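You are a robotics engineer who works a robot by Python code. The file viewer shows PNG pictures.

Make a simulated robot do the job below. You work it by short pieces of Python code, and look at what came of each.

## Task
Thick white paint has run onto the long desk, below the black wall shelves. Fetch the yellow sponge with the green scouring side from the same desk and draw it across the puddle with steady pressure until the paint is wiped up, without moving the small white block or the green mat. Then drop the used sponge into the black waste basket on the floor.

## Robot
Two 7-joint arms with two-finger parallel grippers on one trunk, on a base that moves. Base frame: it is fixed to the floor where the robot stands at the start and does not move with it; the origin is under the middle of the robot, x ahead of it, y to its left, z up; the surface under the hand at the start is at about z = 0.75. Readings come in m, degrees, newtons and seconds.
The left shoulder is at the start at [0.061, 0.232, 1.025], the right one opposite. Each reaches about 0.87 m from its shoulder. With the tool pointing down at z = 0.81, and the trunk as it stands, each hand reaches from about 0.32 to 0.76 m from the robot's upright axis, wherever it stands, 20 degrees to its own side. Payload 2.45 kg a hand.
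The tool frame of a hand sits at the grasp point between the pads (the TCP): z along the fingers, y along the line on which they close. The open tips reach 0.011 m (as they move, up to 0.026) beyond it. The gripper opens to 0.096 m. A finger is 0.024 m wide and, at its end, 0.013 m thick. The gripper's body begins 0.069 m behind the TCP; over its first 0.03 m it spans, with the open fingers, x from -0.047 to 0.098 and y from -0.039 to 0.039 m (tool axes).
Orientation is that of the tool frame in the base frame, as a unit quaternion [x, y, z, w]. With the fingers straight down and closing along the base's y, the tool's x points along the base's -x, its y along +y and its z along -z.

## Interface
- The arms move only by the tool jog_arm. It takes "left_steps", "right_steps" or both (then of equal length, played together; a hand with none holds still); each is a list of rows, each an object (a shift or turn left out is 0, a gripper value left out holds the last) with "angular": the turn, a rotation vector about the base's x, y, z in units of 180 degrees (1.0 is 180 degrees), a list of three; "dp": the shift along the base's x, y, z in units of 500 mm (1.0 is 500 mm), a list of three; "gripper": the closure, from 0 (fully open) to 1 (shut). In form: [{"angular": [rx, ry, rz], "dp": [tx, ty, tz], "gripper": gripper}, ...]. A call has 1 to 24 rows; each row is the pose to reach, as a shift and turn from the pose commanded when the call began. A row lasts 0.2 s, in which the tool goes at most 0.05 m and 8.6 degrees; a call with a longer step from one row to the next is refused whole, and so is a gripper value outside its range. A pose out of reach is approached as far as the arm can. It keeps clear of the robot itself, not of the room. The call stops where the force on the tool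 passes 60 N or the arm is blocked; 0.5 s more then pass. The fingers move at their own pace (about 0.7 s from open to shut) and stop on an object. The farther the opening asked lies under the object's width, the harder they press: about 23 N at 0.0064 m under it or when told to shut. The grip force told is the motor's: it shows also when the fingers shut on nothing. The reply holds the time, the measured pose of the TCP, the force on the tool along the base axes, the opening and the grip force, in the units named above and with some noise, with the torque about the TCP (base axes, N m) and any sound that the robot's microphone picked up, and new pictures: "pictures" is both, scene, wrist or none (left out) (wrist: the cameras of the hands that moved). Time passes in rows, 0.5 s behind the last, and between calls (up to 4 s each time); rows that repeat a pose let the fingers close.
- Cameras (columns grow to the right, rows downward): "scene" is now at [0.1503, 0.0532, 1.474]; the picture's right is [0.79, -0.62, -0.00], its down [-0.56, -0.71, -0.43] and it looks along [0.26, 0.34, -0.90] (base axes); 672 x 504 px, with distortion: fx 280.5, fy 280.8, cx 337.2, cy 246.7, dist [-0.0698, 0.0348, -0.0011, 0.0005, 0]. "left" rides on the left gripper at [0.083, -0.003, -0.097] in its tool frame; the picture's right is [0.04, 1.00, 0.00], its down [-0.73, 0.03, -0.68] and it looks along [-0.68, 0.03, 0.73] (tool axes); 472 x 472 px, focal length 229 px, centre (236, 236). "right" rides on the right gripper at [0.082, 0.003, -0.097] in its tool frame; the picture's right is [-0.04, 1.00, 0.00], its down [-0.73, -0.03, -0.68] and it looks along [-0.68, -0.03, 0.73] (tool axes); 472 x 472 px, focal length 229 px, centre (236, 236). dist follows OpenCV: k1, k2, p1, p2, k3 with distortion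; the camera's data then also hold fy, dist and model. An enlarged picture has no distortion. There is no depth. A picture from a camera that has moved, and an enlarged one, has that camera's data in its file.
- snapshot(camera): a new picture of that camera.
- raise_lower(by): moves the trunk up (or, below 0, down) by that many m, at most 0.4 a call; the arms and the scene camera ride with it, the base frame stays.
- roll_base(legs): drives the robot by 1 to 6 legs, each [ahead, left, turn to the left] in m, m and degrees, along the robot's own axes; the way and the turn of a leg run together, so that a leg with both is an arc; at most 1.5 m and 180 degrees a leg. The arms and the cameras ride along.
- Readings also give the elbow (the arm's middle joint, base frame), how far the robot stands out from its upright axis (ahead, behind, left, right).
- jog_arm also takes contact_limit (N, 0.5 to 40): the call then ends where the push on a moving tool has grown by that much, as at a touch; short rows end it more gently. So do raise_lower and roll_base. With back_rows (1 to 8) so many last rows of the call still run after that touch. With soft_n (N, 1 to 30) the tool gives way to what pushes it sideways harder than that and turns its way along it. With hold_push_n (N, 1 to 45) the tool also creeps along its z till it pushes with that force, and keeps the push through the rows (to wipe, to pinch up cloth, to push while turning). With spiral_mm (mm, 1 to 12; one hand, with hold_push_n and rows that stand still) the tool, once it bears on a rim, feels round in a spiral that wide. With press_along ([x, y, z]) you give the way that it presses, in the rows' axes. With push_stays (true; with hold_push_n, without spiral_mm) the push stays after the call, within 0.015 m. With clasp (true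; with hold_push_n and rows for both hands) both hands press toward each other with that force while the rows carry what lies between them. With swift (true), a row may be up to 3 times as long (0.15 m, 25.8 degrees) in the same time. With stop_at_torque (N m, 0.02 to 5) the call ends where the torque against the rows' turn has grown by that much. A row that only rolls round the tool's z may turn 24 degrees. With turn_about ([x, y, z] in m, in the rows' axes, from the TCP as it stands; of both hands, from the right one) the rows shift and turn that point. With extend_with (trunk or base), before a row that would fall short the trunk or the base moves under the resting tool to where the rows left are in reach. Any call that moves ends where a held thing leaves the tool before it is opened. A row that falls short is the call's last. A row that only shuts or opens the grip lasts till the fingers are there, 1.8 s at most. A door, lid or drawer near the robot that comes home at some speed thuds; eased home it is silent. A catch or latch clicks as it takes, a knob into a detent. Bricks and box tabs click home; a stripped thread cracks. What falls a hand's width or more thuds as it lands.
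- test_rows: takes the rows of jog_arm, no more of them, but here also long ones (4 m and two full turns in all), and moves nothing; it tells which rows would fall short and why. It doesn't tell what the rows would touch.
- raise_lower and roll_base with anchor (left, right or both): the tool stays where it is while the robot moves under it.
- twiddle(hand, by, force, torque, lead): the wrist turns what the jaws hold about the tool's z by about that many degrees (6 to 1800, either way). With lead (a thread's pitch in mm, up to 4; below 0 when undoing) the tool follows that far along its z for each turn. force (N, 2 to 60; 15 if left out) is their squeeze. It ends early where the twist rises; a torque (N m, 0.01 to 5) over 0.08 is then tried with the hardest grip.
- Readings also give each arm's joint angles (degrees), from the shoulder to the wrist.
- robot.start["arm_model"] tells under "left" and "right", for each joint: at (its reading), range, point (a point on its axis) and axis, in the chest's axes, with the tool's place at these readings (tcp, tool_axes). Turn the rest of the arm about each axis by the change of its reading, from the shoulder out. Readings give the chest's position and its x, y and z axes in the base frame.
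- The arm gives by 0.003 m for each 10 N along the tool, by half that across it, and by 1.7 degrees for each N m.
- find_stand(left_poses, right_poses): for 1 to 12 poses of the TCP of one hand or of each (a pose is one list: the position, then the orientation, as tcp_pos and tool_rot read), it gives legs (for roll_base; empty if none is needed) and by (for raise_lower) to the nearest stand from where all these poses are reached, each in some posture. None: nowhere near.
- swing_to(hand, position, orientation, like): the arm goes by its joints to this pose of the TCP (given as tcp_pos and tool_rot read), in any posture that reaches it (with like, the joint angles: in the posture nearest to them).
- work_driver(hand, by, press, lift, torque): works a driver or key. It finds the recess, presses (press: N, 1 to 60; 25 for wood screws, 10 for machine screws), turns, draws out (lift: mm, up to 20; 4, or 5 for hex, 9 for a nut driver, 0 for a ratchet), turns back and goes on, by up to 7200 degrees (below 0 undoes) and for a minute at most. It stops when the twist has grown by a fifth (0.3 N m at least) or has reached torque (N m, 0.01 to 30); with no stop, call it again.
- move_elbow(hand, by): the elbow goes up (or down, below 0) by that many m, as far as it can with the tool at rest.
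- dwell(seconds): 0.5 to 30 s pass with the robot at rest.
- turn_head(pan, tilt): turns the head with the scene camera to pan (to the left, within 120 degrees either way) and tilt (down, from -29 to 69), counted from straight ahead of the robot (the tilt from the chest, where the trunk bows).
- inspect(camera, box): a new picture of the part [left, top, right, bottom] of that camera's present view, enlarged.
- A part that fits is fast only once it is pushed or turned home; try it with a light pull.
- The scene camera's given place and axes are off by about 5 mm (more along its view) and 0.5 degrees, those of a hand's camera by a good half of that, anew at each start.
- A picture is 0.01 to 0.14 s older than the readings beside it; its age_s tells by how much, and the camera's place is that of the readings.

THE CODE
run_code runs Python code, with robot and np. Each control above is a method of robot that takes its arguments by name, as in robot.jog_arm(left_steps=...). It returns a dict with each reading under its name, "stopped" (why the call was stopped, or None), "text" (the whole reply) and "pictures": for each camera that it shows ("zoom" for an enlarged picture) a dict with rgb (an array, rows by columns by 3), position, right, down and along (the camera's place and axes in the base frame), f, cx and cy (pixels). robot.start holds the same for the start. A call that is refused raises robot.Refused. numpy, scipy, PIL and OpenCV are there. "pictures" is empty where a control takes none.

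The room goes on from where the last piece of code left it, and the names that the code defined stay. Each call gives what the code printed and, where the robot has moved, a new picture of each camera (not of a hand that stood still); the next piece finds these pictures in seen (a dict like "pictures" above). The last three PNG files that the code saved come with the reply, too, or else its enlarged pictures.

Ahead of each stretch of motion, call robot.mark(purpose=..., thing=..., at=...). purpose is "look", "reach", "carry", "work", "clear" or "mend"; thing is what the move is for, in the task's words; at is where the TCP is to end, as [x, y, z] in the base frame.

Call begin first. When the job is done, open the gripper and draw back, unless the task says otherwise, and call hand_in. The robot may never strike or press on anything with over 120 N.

Request:
begin()

```text
The code runs in /workdir/runs/start0.
t: 0.0
left_tcp_pos: [0.4122, 0.4022, 1.0196]
left_tool_rot: [0.0, 1.0, 0.0, -0.002]
left_ft_force: [0.4, 0.5, 0.9]
left_ft_torque: [0.02, 0.01, -0.04]
left_grip_width: 0.096
left_gripper_force: 0.1
left_joint angles: [129.0, 74.0, -86.7, 108.5, 107.8, -115.4, 38.7]
left_elbow: [0.1664, 0.5532, 1.0852]
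right_tcp_pos: [0.4526, 0.0104, 1.0668]
right_tool_rot: [0.0, 1.0, -0.001, 0.0]
right_ft_force: [0.5, 0.0, 0.3]
right_ft_torque: [0.02, -0.02, 0.01]
right_grip_width: 0.0963
right_gripper_force: 0.1
right_joint angles: [117.7, 11.0, -67.6, 87.5, -73.5, 115.2, -96.6]
right_elbow: [0.3851, -0.2701, 1.1314]
trunk travel left (down, up): [-0.196, 0.371]
robot x, y, heading: [-0.0006, -0.0004, 0.2]
stands out: [0.5, 0.299, 0.625, 0.34]
chest position: [0.0458, 0.0039, 1.0287]
chest axes: [[0.9798, -0.0005, -0.2001], [0.0, 1.0, -0.0026], [0.2001, 0.0026, 0.9798]]
head pan, tilt: [51.8, 64.5]
at 0 s; pictures: scene, right, left
```

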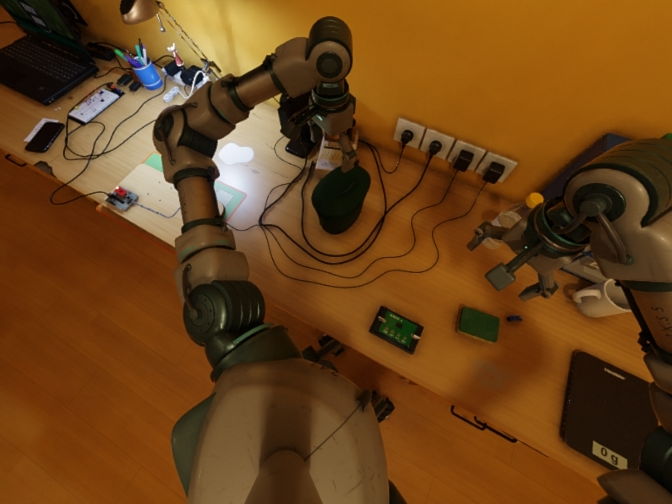

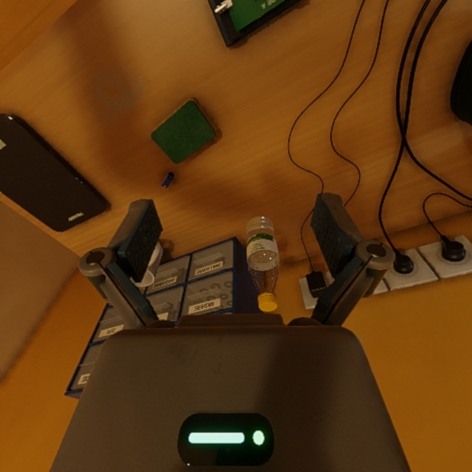

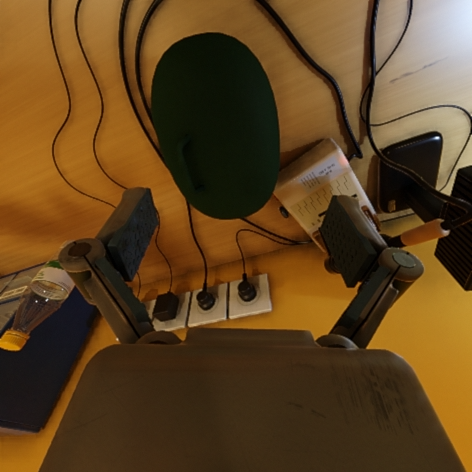

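```python
from PIL import Image
import cv2
print(robot.start.keys())
S0=robot.start['pictures']['scene']
print({k:v for k,v in S0.items() if k!='rgb'})
print(robot.start['arm_model'])
z1=robot.inspect(camera='scene',box=[120,100,300,240])
z2=robot.inspect(camera='scene',box=[430,280,550,370])
print({k:v for k,v in z1['pictures']['zoom'].items() if k!='rgb'}, z1['pictures']['zoom']['rgb'].shape)
```

```text
dict_keys(['stopped', 'text', 't', 'left_tcp_pos', 'left_tool_rot', 'left_ft_force', 'left_ft_torque', 'left_grip_width', 'left_gripper_force', 'left_joint angles', 'left_elbow', 'right_tcp_pos', 'right_tool_rot', 'right_ft_force', 'right_ft_torque', 'right_grip_width', 'right_gripper_force', 'right_joint angles', 'right_elbow', 'trunk travel left (down, up)', 'robot x, y, heading', 'stands out', 'chest position', 'chest axes', 'head pan, tilt', 'pictures', 'arm_model'])
{'position': array([0.1503, 0.0532, 1.474 ]), 'right': array([ 0.7856, -0.6188, -0.002 ]), 'down': array([-0.5606, -0.7104, -0.4256]), 'along': array([ 0.2619,  0.3354, -0.9049]), 'f': 280.5, 'cx': 337.2, 'cy': 246.7, 'fy': 280.8, 'dist': array([-0.0698,  0.0348, -0.0011,  0.0005,  0.    ]), 'model': 'radial', 'age_s': 0.013}
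{'left': {'at': [129.01, 74.04, -86.72, 108.52, 107.79, -115.43, 38.72], 'range': [[-66.0, 170.0], [-23.0, 147.0], [-147.0, 147.0], [2.0, 144.0], [-164.0, 164.0], [-115.0, 115.0], [-172.0, 172.0]], 'point': [[0.0149, 0.1587, 0.0009], [0.0149, 0.2297, 0.0011], [0.0368, 0.3286, 0.0193], [0.1093, 0.5512, 0.0815], [0.1833, 0.5188, 0.1498], [0.3132, 0.3967, 0.2708], [0.3244, 0.3969, 0.2169]], 'axis': [[0.0005, -1.0, -0.0026], [-0.633, -0.0023, 0.7741], [-0.2123, -0.9611, -0.1765], [0.6747, -0.0135, -0.738], [-0.6029, 0.5667, -0.5615], [-0.6115, -0.7803, -0.1309], [-0.2037, -0.0045, 0.979]], 'slides': [False, False, False, False, False, False, False], 'tcp': [0.3553, 0.3976, 0.0685], 'tool_axes': [[-0.979, -0.0002, -0.2037], [-0.0011, 1.0, 0.0044], [0.2037, 0.0045, -0.979]]}, 'right': {'at': [117.74, 11.05, -67.59, 87.49, -73.54, 115.2, -96.63], 'range': [[-66.0, 170.0], [-23.0, 147.0], [-147.0, 147.0], [2.0, 144.0], [-164.0, 164.0], [-115.0, 115.0], [-172.0, 172.0]], 'point': [[0.0151, -0.1641, 0.0001], [0.0151, -0.2351, -0.0001], [0.1044, -0.2549, 0.0473], [0.3119, -0.2735, 0.1707], [0.3398, -0.1897, 0.229], [0.343, 0.0036, 0.3242], [0.3542, 0.0038, 0.2703]], 'axis': [[0.0005, -1.0, -0.0026], [0.4696, 0.0025, -0.8829], [0.8666, -0.1924, 0.4604], [-0.4984, -0.3764, 0.781], [0.0149, 0.897, 0.4418], [-0.9725, 0.1157, -0.202], [0.2039, 0.0042, -0.979]], 'slides': [False, False, False, False, False, False, False], 'tcp': [0.3851, 0.0044, 0.1219], 'tool_axes': [[-0.979, 0.0002, -0.2039], [-0.0007, 1.0, 0.0042], [0.2039, 0.0042, -0.979]]}}
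{'position': array([0.1503, 0.0532, 1.474 ]), 'right': array([ 0.7856, -0.6188, -0.002 ]), 'down': array([-0.5606, -0.7104, -0.4256]), 'along': array([ 0.2619,  0.3354, -0.9049]), 'f': 979.8, 'cx': 794.0, 'cy': 528.9, 'age_s': 0.013} (506, 672, 3)
at 0 s; pictures: 002_zoom.png, 003_zoom.png
```

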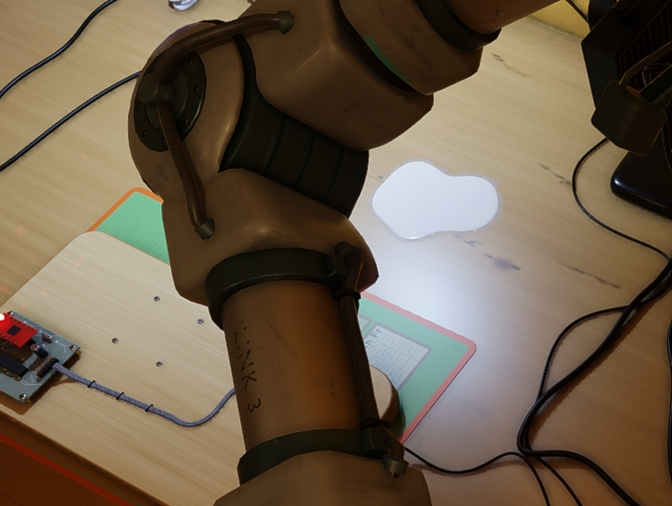

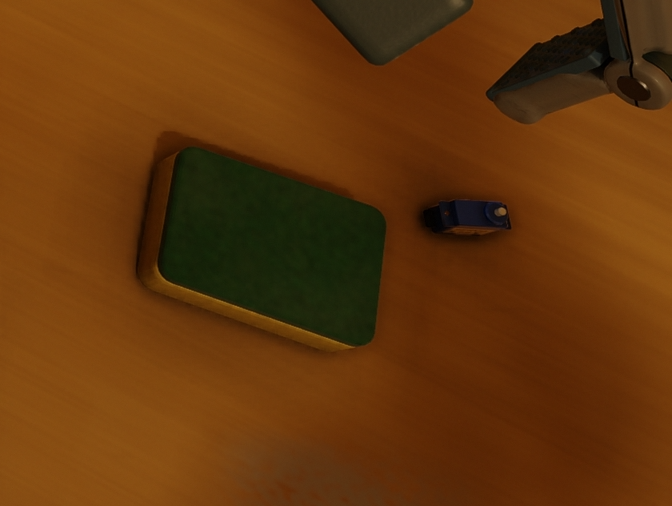

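```python
from scipy.spatial.transform import Rotation as R
def ray(P,u,v):
    if 'dist' in P and P.get('dist') is not None:
        K=np.array([[P['f'],0,P['cx']],[0,P.get('fy',P['f']),P['cy']],[0,0,1]])
        x,y=cv2.undistortPoints(np.array([[[u,v]]],float),K,np.array(P['dist'],float))[0,0]
    else:
        x=(u-P['cx'])/P['f'];y=(v-P['cy'])/P.get('fy',P['f'])
    d=np.array(P['along'])+x*np.array(P['right'])+y*np.array(P['down'])
    return np.array(P['position']),d/np.linalg.norm(d)
def onz(P,u,v,z):
    o,d=ray(P,u,v); return o+d*(z-o[2])/d[2]
def proj(P,X):
    X=np.atleast_2d(np.array(X,float))-P['position']
    c=np.stack([X@P['right'],X@P['down'],X@P['along']],1)
    K=np.array([[P['f'],0,P['cx']],[0,P.get('fy',P['f']),P['cy']],[0,0,1]])
    d=np.array(P['dist'],float) if 'dist' in P else np.zeros(5)
    return cv2.projectPoints(c,np.zeros(3),np.zeros(3),K,d)[0][:,0]
def tri(obs):
    A=np.zeros((3,3));b=np.zeros(3);rs=[]
    for P,u,v in obs:
        o,d=ray(P,u,v);M=np.eye(3)-np.outer(d,d);A+=M;b+=M@o;rs.append((o,M))
    X=np.linalg.solve(A,b)
    return X,[np.linalg.norm(M@(X-o)) for o,M in rs]
def ortho(P,x0,x1,y0,y1,z,res=0.001,name=None,grid=0.1,gain=1):
    xs=np.arange(x1,x0,-res);ys=np.arange(y1,y0,-res)
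    X,Y=np.meshgrid(xs,ys,indexing='ij')
    pts=np.stack([X.ravel(),Y.ravel(),np.full(X.size,z)],1)
    Xc=pts-P['position']
    c=np.stack([Xc@P['right'],Xc@P['down'],Xc@P['along']],1)
    x=c[:,0]/c[:,2];y=c[:,1]/c[:,2]
    if 'dist' in P:
        k1,k2,p1,p2,k3=P['dist'];r2=x*x+y*y;k=1+k1*r2+k2*r2*r2+k3*r2**3
        x,y=x*k+2*p1*x*y+p2*(r2+2*x*x),y*k+p1*(r2+2*y*y)+2*p2*x*y
    u=x*P['f']+P['cx'];v=y*P.get('fy',P['f'])+P['cy'];u[c[:,2]<=0]=-9
    im=cv2.remap(P['rgb'],u.reshape(X.shape).astype('f4'),v.reshape(X.shape).astype('f4'),cv2.INTER_CUBIC)
    if gain!=1: im=(255*(im/255.)**(1/gain)).astype('u1')
    raw=im.copy()
    if grid:
        for gx in np.arange(np.ceil(x0/grid)*grid,x1,grid):
            r=int(round((x1-gx)/res));im[min(r,len(xs)-1),::3]=(0,255,255);cv2.putText(im,'%.2f'%gx,(2,r-2),0,0.4,(255,0,255),1)
        for gy in np.arange(np.ceil(y0/grid)*grid,y1,grid):
            c_=int(round((y1-gy)/res));im[::3,min(c_,len(ys)-1)]=(0,255,255);cv2.putText(im,'%.2f'%gy,(c_+2,12),0,0.4,(255,0,255),1)
    if name: Image.fromarray(im).save(name)
    return raw
np.set_printoptions(precision=4,suppress=True)
Z1=z1['pictures']['zoom'];Z2=z2['pictures']['zoom']
z3=robot.inspect(camera='right',box=[130,80,240,190]);Z3=z3['pictures']['zoom']
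Image.fromarray(Z3['rgb']).save('a.png')
ortho(S0,0.0,0.9,-0.5,1.5,0.75,0.0016,'o.png',gain=1.4)
```

```text
at 0 s; pictures: a.png, o.png
```

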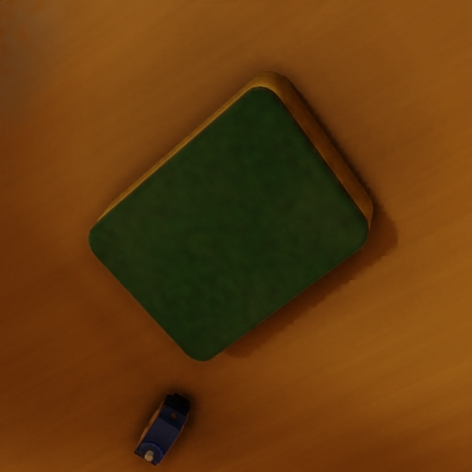

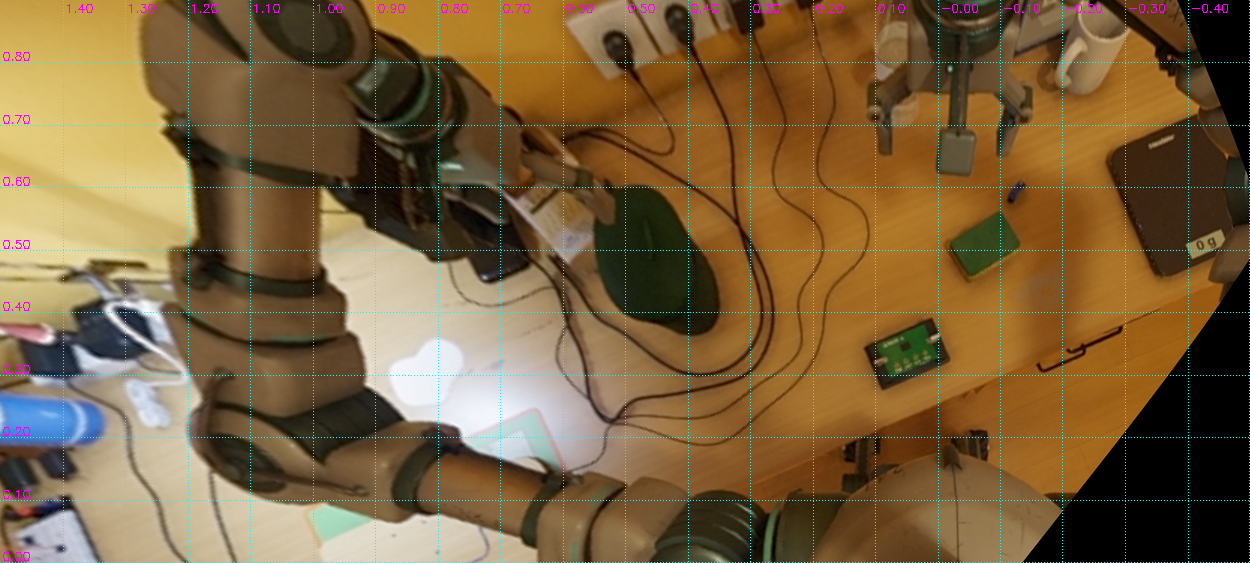

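```python
robot.mark(purpose='look',thing='black waste basket',at=[0.4526,0.0104,1.0668])
r=robot.turn_head(pan=105,tilt=40);S1=r['pictures']['scene'];print(r['text'])
```

```text
t: 1.6
left_tcp_pos: [0.4121, 0.4018, 1.0198]
left_tool_rot: [0.0, 1.0, -0.001, -0.002]
left_ft_force: [-0.1, -0.5, 0.6]
left_ft_torque: [-0.01, 0.04, -0.01]
left_grip_width: 0.096
left_gripper_force: 0.1
left_joint angles: [129.0, 74.0, -86.7, 108.5, 107.9, -115.5, 38.8]
left_elbow: [0.1707, 0.5543, 1.0852]
right_tcp_pos: [0.4527, 0.0106, 1.0669]
right_tool_rot: [0.0, 1.0, -0.001, 0.0]
right_ft_force: [0.8, -0.1, 0.7]
right_ft_torque: [-0.01, 0.02, 0.04]
right_grip_width: 0.0963
right_gripper_force: 0.2
right_joint angles: [117.8, 11.0, -67.6, 87.4, -73.5, 115.3, -96.7]
right_elbow: [0.3876, -0.269, 1.1325]
trunk travel left (down, up): [-0.196, 0.371]
robot x, y, heading: [-0.0006, -0.0004, 0.2]
stands out: [0.5, 0.299, 0.625, 0.339]
chest position: [0.0457, 0.0039, 1.0287]
chest axes: [[0.9798, -0.0005, -0.2001], [0.0, 1.0, -0.0026], [0.2001, 0.0026, 0.9798]]
head pan, tilt: [104.9, 40.1]
at 2 s; pictures: scene
```

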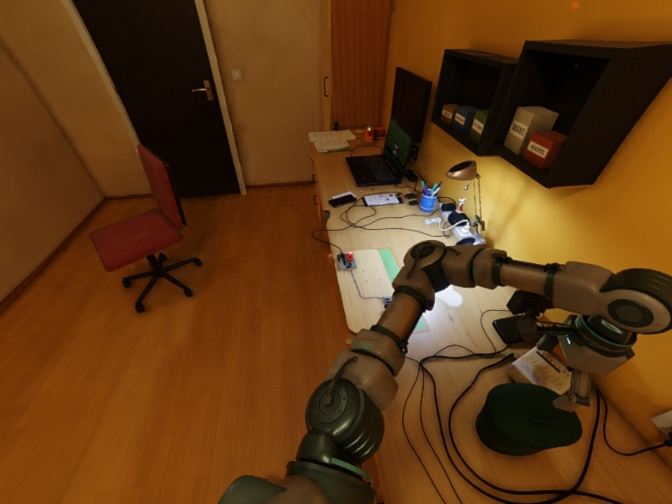

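```python
Z4=robot.inspect(camera='scene',box=[320,200,520,350])['pictures']['zoom']
Image.fromarray(Z4['rgb']).save('a.png')
r=robot.turn_head(pan=-85,tilt=45);S2=r['pictures']['scene']
```

```text
at 5 s; pictures: scene, a.png
```

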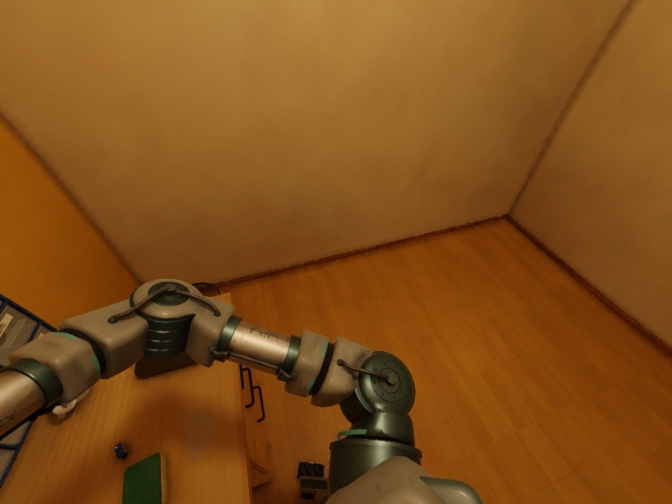

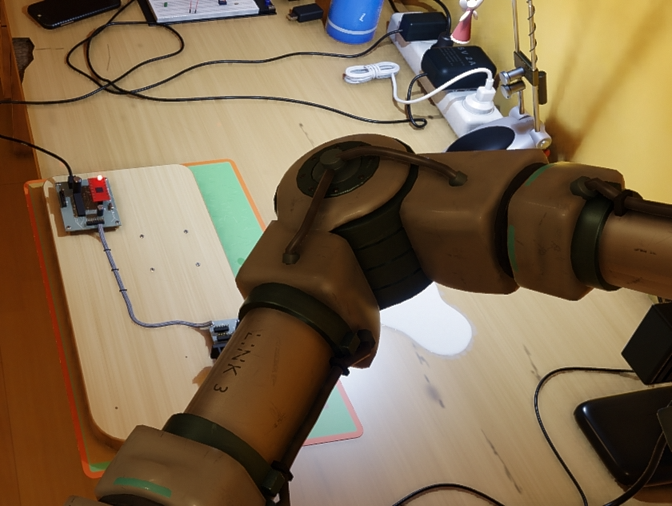

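```python
Z5=robot.inspect(camera='scene',box=[150,250,270,340])['pictures']['zoom']
Image.fromarray(Z5['rgb']).save('a.png')
Z6=robot.inspect(camera='scene',box=[90,414,210,504])['pictures']['zoom']
Image.fromarray(Z6['rgb']).save('b.png')
for p in [(205,283),(219,290)]:
    print([onz(S2,*p,z) for z in (0.25,0.3,0.35)])
print('desk corner',onz(S2,231,293,0.75),onz(S2,251,500,0.75))
print('wall',onz(S2,225,287,0),onz(S2,507,219,0),onz(S2,671,357,0))
print('chair',onz(S1,199,264,0),onz(S1,189,295,0),onz(S1,140,310,0))
print({k:v for k,v in S2.items() if k!='rgb'})
print({k:v for k,v in S1.items() if k!='rgb'})
Z7=robot.inspect(camera='scene',box=[220,384,380,504])['pictures']['zoom']
Image.fromarray(Z7['rgb']).save('c.png')
```

```text
[array([ 0.9433, -0.9708,  0.25  ]), array([ 0.9103, -0.9351,  0.3   ]), array([ 0.8773, -0.8995,  0.35  ])]
[array([ 0.8446, -0.9321,  0.25  ]), array([ 0.8156, -0.898 ,  0.3   ]), array([ 0.7865, -0.8639,  0.35  ])]
desk corner [ 0.51   -0.5835  0.75  ] [ 0.2917 -0.09    0.75  ]
wall [ 0.9587 -1.1307  0.    ] [-1.1859 -2.0564  0.    ] [-1.6718 -0.8893  0.    ]
chair [-1.3817  1.3324  0.    ] [-1.2548  1.0385 -0.    ] [-1.498   0.8353  0.    ]
{'position': array([ 0.119 , -0.0797,  1.4997]), 'right': array([-0.996 , -0.0893,  0.0048]), 'down': array([-0.0664,  0.7022, -0.7089]), 'along': array([ 0.0599, -0.7063, -0.7053]), 'f': 280.5, 'cx': 337.2, 'cy': 246.7, 'fy': 280.8, 'dist': array([-0.0698,  0.0348, -0.0011,  0.0005,  0.    ]), 'model': 'radial', 'age_s': 0.014}
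{'position': array([0.0889, 0.0887, 1.5068]), 'right': array([ 0.9663,  0.2572, -0.0051]), 'down': array([ 0.162 , -0.6241, -0.7644]), 'along': array([-0.1998,  0.7378, -0.6447]), 'f': 280.5, 'cx': 337.2, 'cy': 246.7, 'fy': 280.8, 'dist': array([-0.0698,  0.0348, -0.0011,  0.0005,  0.    ]), 'model': 'radial', 'age_s': 0.035}
at 5 s; pictures: a.png, b.png, c.png
```

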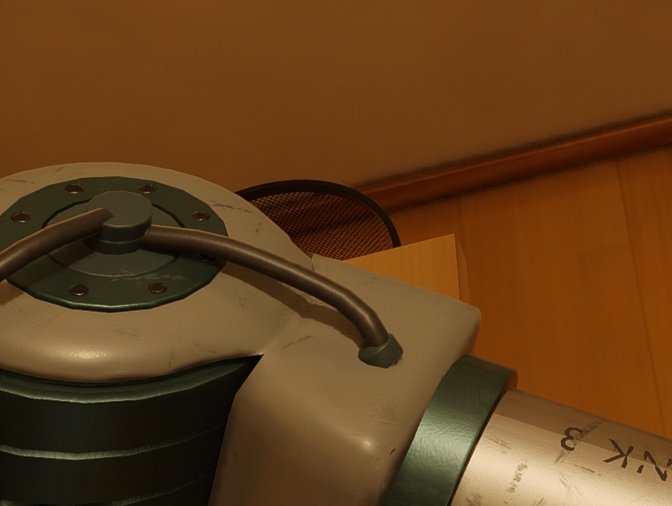

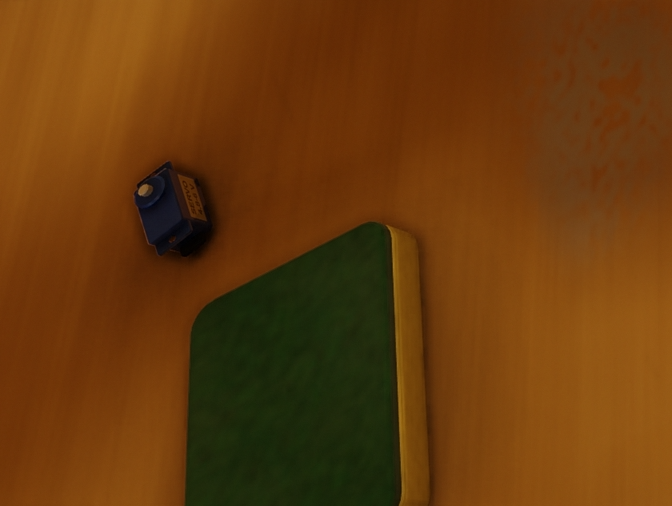

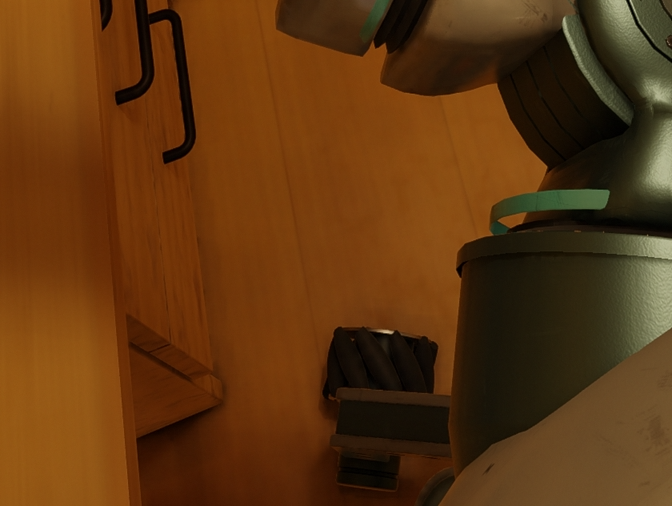

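```python
TH=np.radians(23.4);N=np.array([np.cos(TH),np.sin(TH),0]);T=np.array([-np.sin(TH),np.cos(TH),0])
def D(X): X=np.array(X);return np.array([X@N,X@T,X[2]])
def B(a,b,z): return a*N+b*T+np.array([0,0,z])
def green(P):
    im=cv2.GaussianBlur(P['rgb'],(0,0),1).astype(float)
    m=((im[...,1]>0.85*im[...,0])&(im[...,2]<0.45*im[...,1])&(im[...,1]>12)).astype('u1')
    cs,_=cv2.findContours(m,cv2.RETR_EXTERNAL,cv2.CHAIN_APPROX_NONE)
    return max(cs,key=cv2.contourArea)[:,0]
for z in (0.77,0.78,0.79):
  for nm,P in (('Z2',Z2),('Z3',Z3)):
    c=green(P);pts=np.array([onz(P,u,v,z)[:2] for u,v in c[::3]])
    print(z,nm,[np.round(x,1) for x in cv2.minAreaRect((pts*1000).astype('f4'))])
print('servo',tri([(Z2,501,211),(Z3,149,456),(Z6,145,190)]))
print('mat corner',tri([(Z1,477,345),(Z4,362,435)]),tri([(Z1,137,187),(Z4,232,159)]))
print('screws',tri([(Z1,157,299),(Z4,141,236)]),tri([(Z1,157,299),(Z4,188,232)]))
X,e=tri([(S0,160,30),(S1,466,188)]);print('lamp bit',D(X),e)
X,e=tri([(S0,140,8),(S1,461,170)]);print('lamp head',D(X),e)
print('wall',D(onz(S0,380,146,0.75)),D(onz(S0,255,100,0.75)),D(onz(S1,640,455,0.75)),D(onz(S1,600,390,0.75)))
def ona(P,u,v,a):
    o,d=ray(P,u,v);return o+d*(a-o@N)/(d@N)
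def onb(P,u,v,b):
    o,d=ray(P,u,v);return o+d*(b-o@T)/(d@T)
for a in (0.85,0.88):
    X=D(ona(S1,592,184,a));print('shelf back',X,'front',D(onb(S1,549,187,X[1])))
print('wheel',onz(S2,311,468,0.08),onz(S0,330,345,0.08),onz(S0,385,408,0.08))
print('drawer foot',D(onz(Z7,222,402,0)))
print('puddle',[D(onz(Z1,*p,0.75)) for p in [(372,205),(415,160),(499,200),(410,240),(480,228),(480,178)]])
print('mat',D(onz(Z1,477,345,.75)),D(onz(Z1,137,187,.75)))
```

```text
0.77 Z2 [array([500.7, -73.4]), array([65.4, 95.3]), np.float64(31.7)]
0.77 Z3 [array([501.7, -81. ]), array([64.7, 94.9]), np.float64(32.3)]
0.78 Z2 [array([495.7, -71.6]), array([64.5, 93.9]), np.float64(31.7)]
0.78 Z3 [array([498.4, -78.6]), array([63. , 92.5]), np.float64(32.3)]
0.79 Z2 [array([490.7, -69.8]), array([63.5, 92.6]), np.float64(31.7)]
0.79 Z3 [array([495.1, -76.3]), array([61.4, 90.1]), np.float64(32.3)]
servo (array([ 0.6157, -0.1436,  0.744 ]), [np.float64(0.007506088586713842), np.float64(0.004740148540840211), np.float64(0.008354353986099804)])
mat corner (array([0.2513, 0.6762, 0.6995]), [np.float64(0.006325507241314575), np.float64(0.00632550724131455)]) (array([0.0738, 1.0976, 0.6794]), [np.float64(0.0053565356830455125), np.float64(0.005356535683045424)])
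screws (array([0.0438, 0.6397, 0.9528]), [np.float64(0.030332269408569937), np.float64(0.030332269408569916)]) (array([0.0387, 0.8885, 0.7276]), [np.float64(0.0042659225883058234), np.float64(0.004265922588305825)])
lamp bit [0.6638 0.8038 1.0622] [np.float64(0.0029892479322818615), np.float64(0.0029892479322815883)]
lamp head [0.7586 1.0003 1.0307] [np.float64(0.004069153778609627), np.float64(0.004069153778609561)]
wall [0.8672 0.2047 0.75  ] [0.8599 0.7328 0.75  ] [0.806  0.1161 0.75  ] [0.8456 0.2442 0.75  ]
shelf back [0.85   0.574  1.1796] front [0.7257 0.574  1.181 ]
shelf back [0.88   0.5956 1.1662] front [0.7506 0.5956 1.1677]
wheel [ 0.2321 -0.2176  0.08  ] [0.2076 0.1858 0.08  ] [ 0.2336 -0.1761  0.08  ]
drawer foot [ 0.2946 -0.315   0.    ]
puddle [array([0.569 , 0.6765, 0.75  ]), array([0.6356, 0.6761, 0.75  ]), array([0.6325, 0.5718, 0.75  ]), array([0.5516, 0.617 , 0.75  ]), array([0.5951, 0.5672, 0.75  ]), array([0.6469, 0.605 , 0.75  ])]
mat [0.4834 0.4889 0.75  ] [0.4783 0.894  0.75  ]
at 5 s; pictures: none, as the robot has not moved
```

```python
sn=np.array([np.cos(np.radians(32)),np.sin(np.radians(32)),0])
for P,top,bot in [(Z6,(396,360),(424,366)),(Z2,(260,313),(250,324))]:
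    X=onz(P,*top,0.78);o,d=ray(P,*bot);Y=o+d*((X-o)@sn)/(d@sn);print(X,Y)
def down(yaw): # yaw 0 = start orientation
    return R.from_euler('z',yaw,degrees=True)*R.from_quat([0,1,0,0])
last=r
def rows_to(pos,rot,hand='right',grip=None,vmax=0.04,wmax=7.5,n=None,src=None):
    s=src or last
    p0=np.array(s[hand+'_tcp_pos']);r0=R.from_quat(s[hand+'_tool_rot'])
    dp=np.array(pos)-p0;rv=(rot*r0.inv()).as_rotvec() if rot is not None else np.zeros(3)
    if n is None: n=int(max(3,np.ceil(1.57*max(np.linalg.norm(dp)/vmax,np.degrees(np.linalg.norm(rv))/wmax))))
    n=min(n,24);out=[]
    for i in range(1,n+1):
        f=0.5-0.5*np.cos(np.pi*i/n)
        row={'dp':list(map(float,dp*f/0.5)),'angular':list(map(float,rv*f/np.pi))}
        if grip is not None: row['gripper']=grip
        out.append(row)
    return out
def show(r,h='right'):
    print('t',r['t'],'stopped',r['stopped'])
    for k in ['tcp_pos','tool_rot','ft_force','ft_torque','grip_width','gripper_force','joint angles','elbow']: print(k,r[h+'_'+k])
    print(r['robot x, y, heading'],r['chest position'],r['stands out'])
rows=rows_to([0.497,-0.076,0.87],down(-58))
print(len(rows),robot.test_rows(right_steps=rows)['text'])
print(robot.test_rows(right_steps=rows_to([0.497,-0.076,0.78],down(-58)))['text'])
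```

```text
[ 0.4758 -0.1056  0.78  ] [ 0.4758 -0.1057  0.7568]
[ 0.4671 -0.0877  0.78  ] [ 0.4702 -0.0927  0.7569]
13 every row is in reach
every row is in reach
at 5 s; pictures: scene
```

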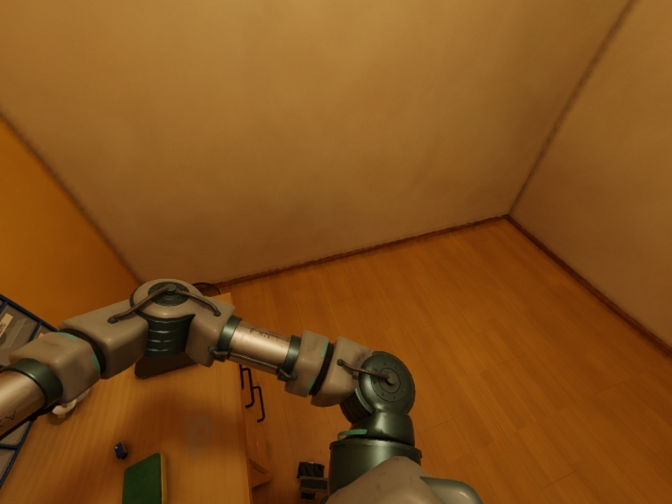

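```python
robot.mark(purpose='reach',thing='yellow sponge',at=[0.497,-0.076,0.85])
last=robot.turn_head(pan=0,tilt=58);S3=last['pictures']['scene']
Z8=robot.inspect(camera='scene',box=[325,225,445,315])['pictures']['zoom'];Image.fromarray(Z8['rgb']).save('a.png')
last=robot.jog_arm(right_steps=rows_to([0.497,-0.076,0.85],down(-58)),pictures='both');show(last)
W1=last['pictures']['right']
```

```text
t 10.6 stopped None
tcp_pos [0.4955, -0.0785, 0.8494]
tool_rot [0.484, 0.875, -0.001, 0.004]
ft_force [-0.4, -0.4, -0.4]
ft_torque [0.03, 0.02, -0.01]
grip_width 0.0963
gripper_force 0.1
joint angles [109.5, 29.5, -94.1, 103.6, -83.7, 88.3, -48.4]
elbow [0.3733, -0.3763, 1.069]
[-0.0006, -0.0004, 0.2] [0.0452, 0.0029, 1.0275] [0.558, 0.299, 0.625, 0.436]
at 11 s; pictures: scene, right, a.png
```

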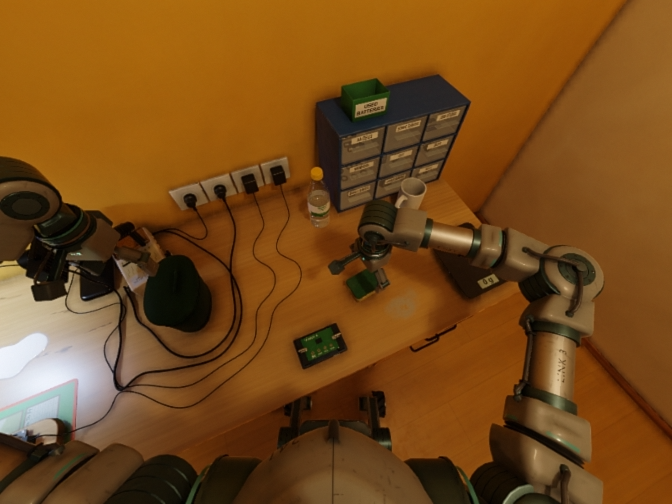

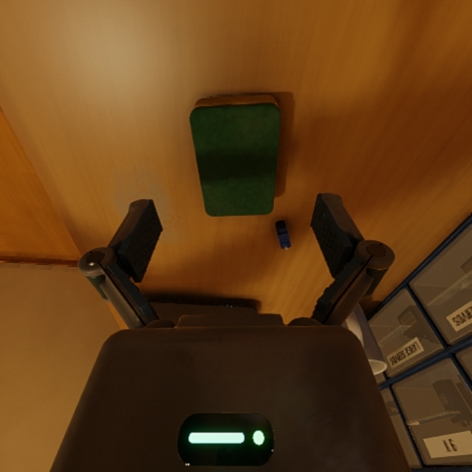

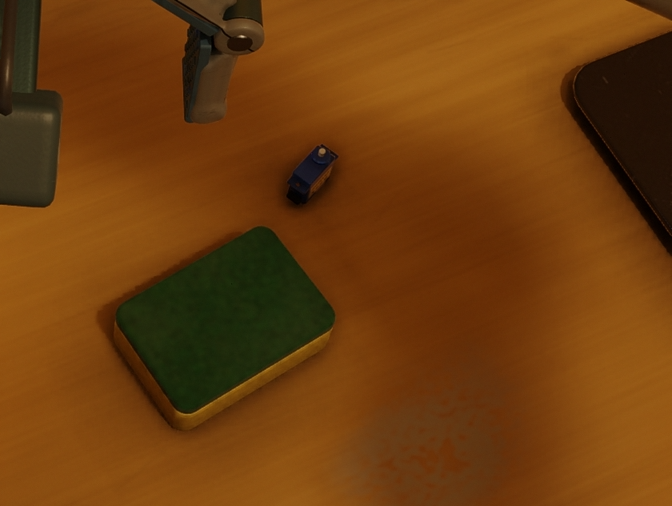

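```python
Z9=robot.inspect(camera='right',box=[150,80,330,260])['pictures']['zoom']
Image.fromarray((255*(Z9['rgb']/255.)**0.6).astype('u1')).resize((944,944)).save('a.png')
for z in (0.77,0.775,0.78,0.785,0.79):
  for nm,P in (('Z8',Z8),('Z3',Z3),('Z9',Z9)):
    c=green(P);pts=np.array([onz(P,u,v,z)[:2] for u,v in c[::3]])
    print(z,nm,[np.round(x,1) for x in cv2.minAreaRect((pts*1000).astype('f4'))])
Z10=robot.inspect(camera='scene',box=[0,310,180,445])['pictures']['zoom'];Image.fromarray(Z10['rgb']).save('b.png')
```

```text
0.77 Z8 [array([509.8, -76.4]), array([65.8, 95.8]), np.float64(32.0)]
0.77 Z3 [array([501.7, -81. ]), array([64.7, 94.9]), np.float64(32.3)]
0.77 Z9 [array([498.3, -85.3]), array([65.1, 95.6]), np.float64(32.3)]
0.775 Z8 [array([507.5, -75.8]), array([65.3, 95.1]), np.float64(32.0)]
0.775 Z3 [array([500.1, -79.8]), array([63.8, 93.7]), np.float64(32.3)]
0.775 Z9 [array([497. , -83.1]), array([63.2, 92.9]), np.float64(32.3)]
0.78 Z8 [array([505.2, -75.3]), array([64.9, 94.4]), np.float64(32.0)]
0.78 Z3 [array([498.4, -78.6]), array([63. , 92.5]), np.float64(32.3)]
0.78 Z9 [array([495.8, -80.9]), array([61.4, 90.2]), np.float64(32.3)]
0.785 Z8 [array([502.9, -74.7]), array([64.4, 93.7]), np.float64(32.0)]
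0.785 Z3 [array([496.7, -77.5]), array([62.2, 91.3]), np.float64(32.3)]
0.785 Z9 [array([494.5, -78.7]), array([59.6, 87.5]), np.float64(32.3)]
0.79 Z8 [array([500.6, -74.1]), array([63.9, 93.1]), np.float64(32.0)]
0.79 Z3 [array([495.1, -76.3]), array([61.4, 90.1]), np.float64(32.3)]
0.79 Z9 [array([493.2, -76.5]), array([57.7, 84.8]), np.float64(32.3)]
at 11 s; pictures: a.png, b.png
```

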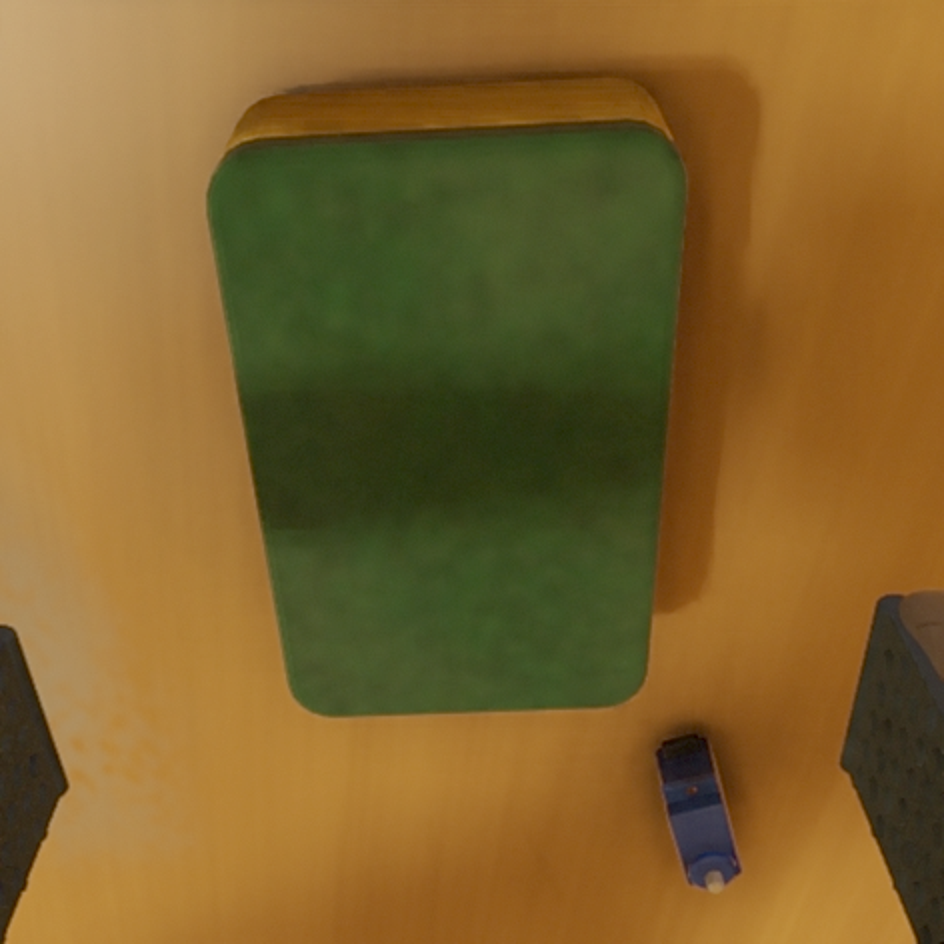

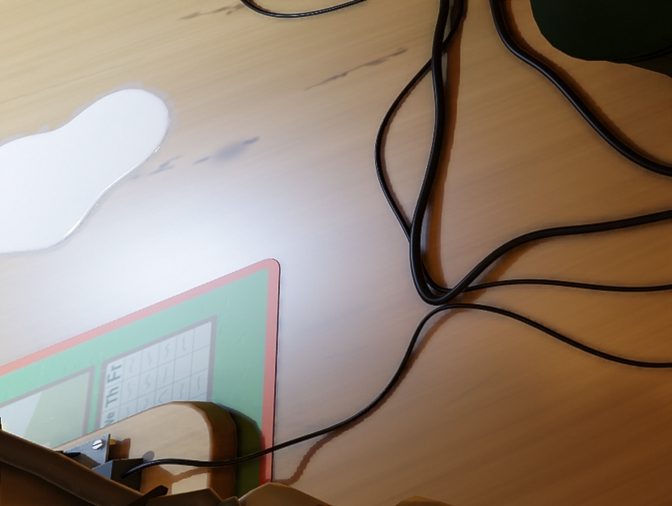

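```python
sl=np.array([-sn[1],sn[0],0])
for zt in (0.772,0.776):
  for P,top,bot,nn in [(Z9,(225,63.5),(224,41.5),sl),(Z8,(260,373),(258,390),sn),(Z8,(140,358),(138,376),sl)]:
    X=onz(P,*top,zt);o,d=ray(P,*bot);Y=o+d*((X-o)@nn)/(d@nn);print(X,Y)
print('servo',tri([(Z3,149,456),(Z9,357,440)]))
W0=robot.start['pictures']['right']
for z in (0.742,0.75):
    a=ortho(W0,0.3,0.65,-0.3,0.05,z,0.0007,gain=1.5);b=ortho(W1,0.3,0.65,-0.3,0.05,z,0.0007,gain=1.5)
    Image.fromarray(np.hstack([a,b])).save('o%d.png'%(z*1000))
```

```text
[ 0.473 -0.043  0.772] [ 0.4728 -0.0432  0.7476]
[ 0.4782 -0.0917  0.772 ] [ 0.4792 -0.0934  0.7475]
[ 0.4859 -0.0331  0.772 ] [ 0.486  -0.0331  0.749 ]
[ 0.4726 -0.0422  0.776 ] [ 0.4723 -0.0424  0.7522]
[ 0.4765 -0.0911  0.776 ] [ 0.4776 -0.0928  0.7516]
[ 0.4842 -0.0329  0.776 ] [ 0.4843 -0.0329  0.7532]
servo (array([ 0.591 , -0.1347,  0.7748]), [np.float64(0.0023840115837740713), np.float64(0.0023840115837741923)])
at 11 s; pictures: o742.png, o750.png
```

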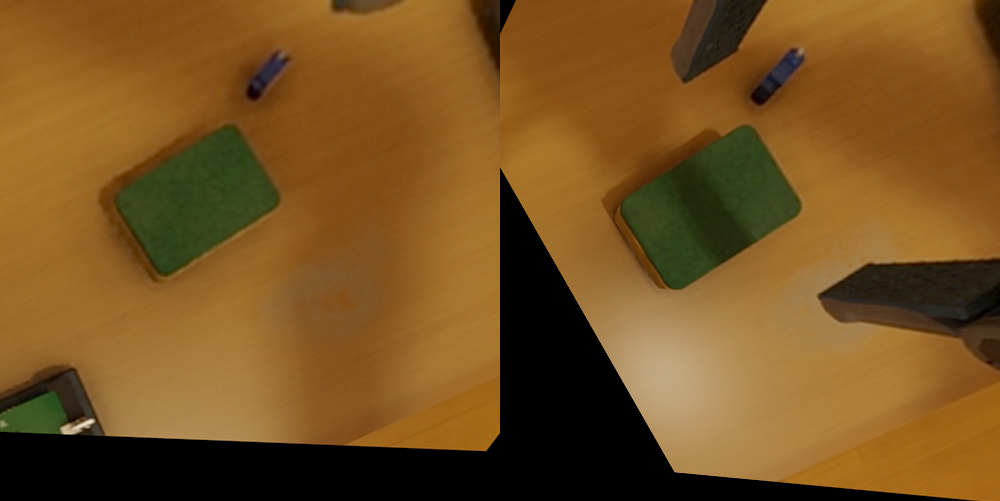

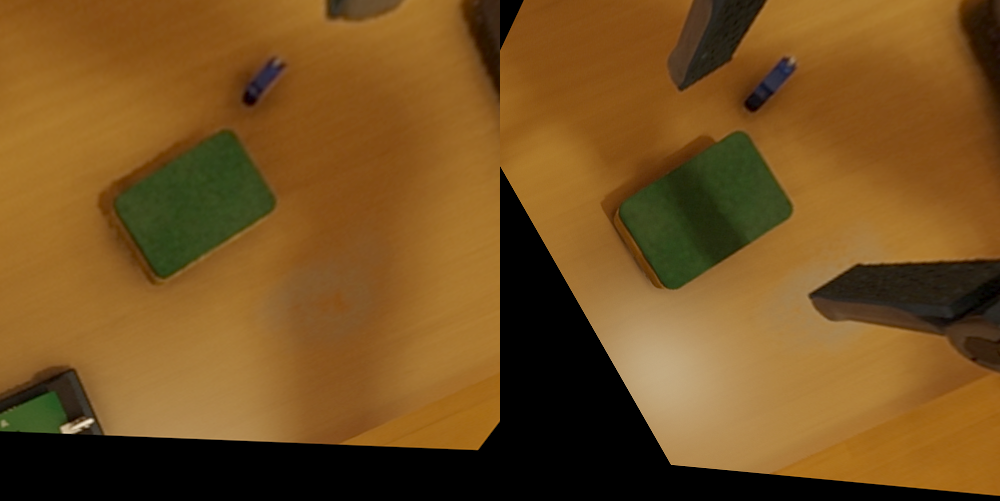

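```python
p=np.array(last['right_tcp_pos']);Rr=R.from_quat(last['right_tool_rot'])
pts=[p+Rr.apply([x,y,0.011]) for y in (-0.048,0.048) for x in (0.012,-0.012)]
print(proj(Z9,pts)*2)
robot.mark(purpose='reach',thing='yellow sponge',at=[0.497,-0.082,0.778])
last=robot.jog_arm(right_steps=rows_to([0.497,-0.082,0.778],down(-57.7),n=6),contact_limit=None,pictures='both') if False else robot.jog_arm(right_steps=rows_to([0.497,-0.082,0.778],down(-57.7),n=6),pictures='both')
show(last)
W2=last['pictures']['right']
Z11=robot.inspect(camera='right',box=[126,110,346,330])['pictures']['zoom']
Image.fromarray((255*(Z11['rgb']/255.)**0.6).astype('u1')).resize((944,944)).save('a.png')
for z in (0.77,0.775,0.78):
  for nm,P in (('Z9',Z9),('Z11',Z11)):
    c=green(P);pts=np.array([onz(P,u,v,z)[:2] for u,v in c[::3]])
    print(z,nm,[np.round(x,1) for x in cv2.minAreaRect((pts*1000).astype('f4'))])
```

```text
[[ 17.2968 621.9329]
 [ 73.7089 789.6617]
 [918.9508 591.7669]
 [873.9467 766.2202]]
t 12.3 stopped None
tcp_pos [0.4968, -0.081, 0.7793]
tool_rot [0.483, 0.875, 0.003, -0.003]
ft_force [-0.5, -0.7, 0.3]
ft_torque [0.01, -0.02, -0.01]
grip_width 0.0963
gripper_force 0.0
joint angles [102.7, 30.0, -97.5, 103.4, -90.4, 82.5, -48.7]
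elbow [0.3734, -0.377, 1.0289]
[-0.0006, -0.0004, 0.2] [0.0453, 0.0029, 1.0275] [0.559, 0.299, 0.625, 0.441]
0.77 Z9 [array([498.3, -85.3]), array([65.1, 95.6]), np.float64(32.3)]
0.77 Z11 [array([499.8, -85.9]), array([65.7, 96.9]), np.float64(32.3)]
0.775 Z9 [array([497. , -83.1]), array([63.2, 92.9]), np.float64(32.3)]
0.775 Z11 [array([497.7, -82.4]), array([62.6, 92.3]), np.float64(32.3)]
0.78 Z9 [array([495.8, -80.9]), array([61.4, 90.2]), np.float64(32.3)]
0.78 Z11 [array([495.6, -78.9]), array([59.5, 87.8]), np.float64(32.3)]
at 12 s; pictures: scene, right, a.png
```

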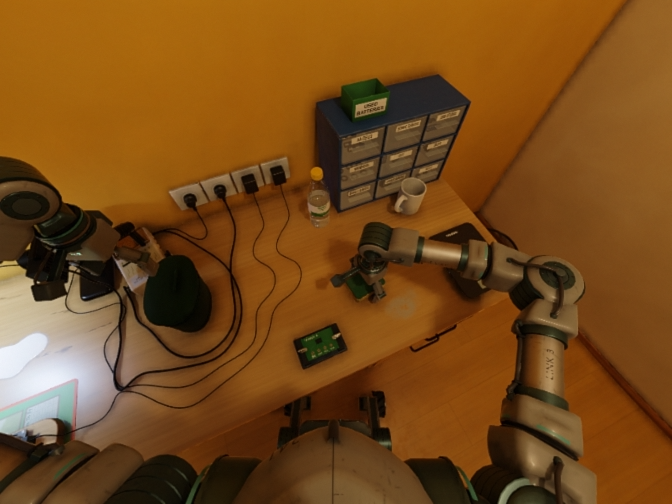

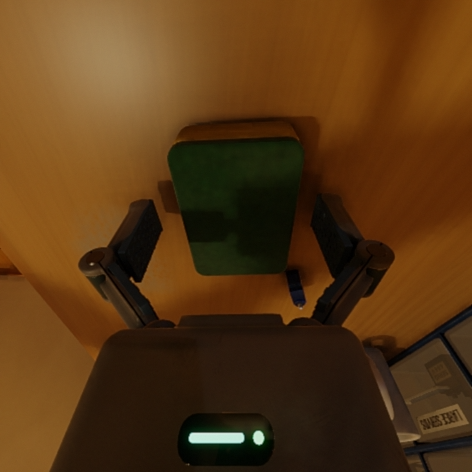

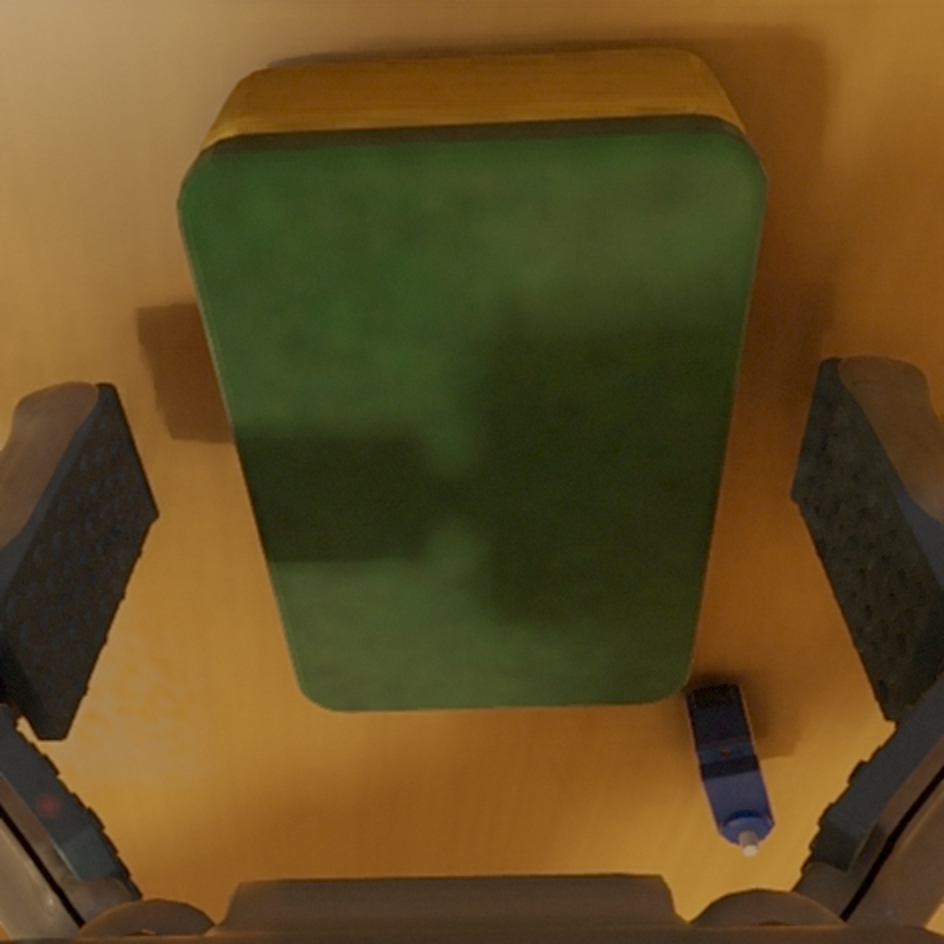

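```python
last=robot.jog_arm(right_steps=[{'gripper':0.52}],pictures='wrist');show(last)
Z12=robot.inspect(camera='right',box=[126,110,346,330])['pictures']['zoom']
Image.fromarray((255*(Z12['rgb']/255.)**0.6).astype('u1')).resize((944,944)).save('a.png')
Z13=robot.inspect(camera='scene',box=[315,245,425,328])['pictures']['zoom']
Image.fromarray((255*(Z13['rgb']/255.)**0.6).astype('u1')).save('b.png')
Z14=robot.inspect(camera='scene',box=[445,195,555,278])['pictures']['zoom']
Image.fromarray((255*(Z14['rgb']/255.)**0.6).astype('u1')).save('c.png')
grasp=last
```

```text
t 13.2 stopped None
tcp_pos [0.4959, -0.0812, 0.7824]
tool_rot [0.483, 0.875, 0.003, -0.002]
ft_force [0.4, -0.3, 4.0]
ft_torque [0.03, -0.05, -0.01]
grip_width 0.0472
gripper_force 8.0
joint angles [102.8, 30.0, -97.3, 103.4, -90.3, 82.7, -48.7]
elbow [0.3711, -0.3794, 1.0291]
[-0.0006, -0.0004, 0.2] [0.045, 0.0029, 1.0276] [0.544, 0.299, 0.625, 0.441]
at 13 s; pictures: scene, right, a.png, b.png, c.png
```

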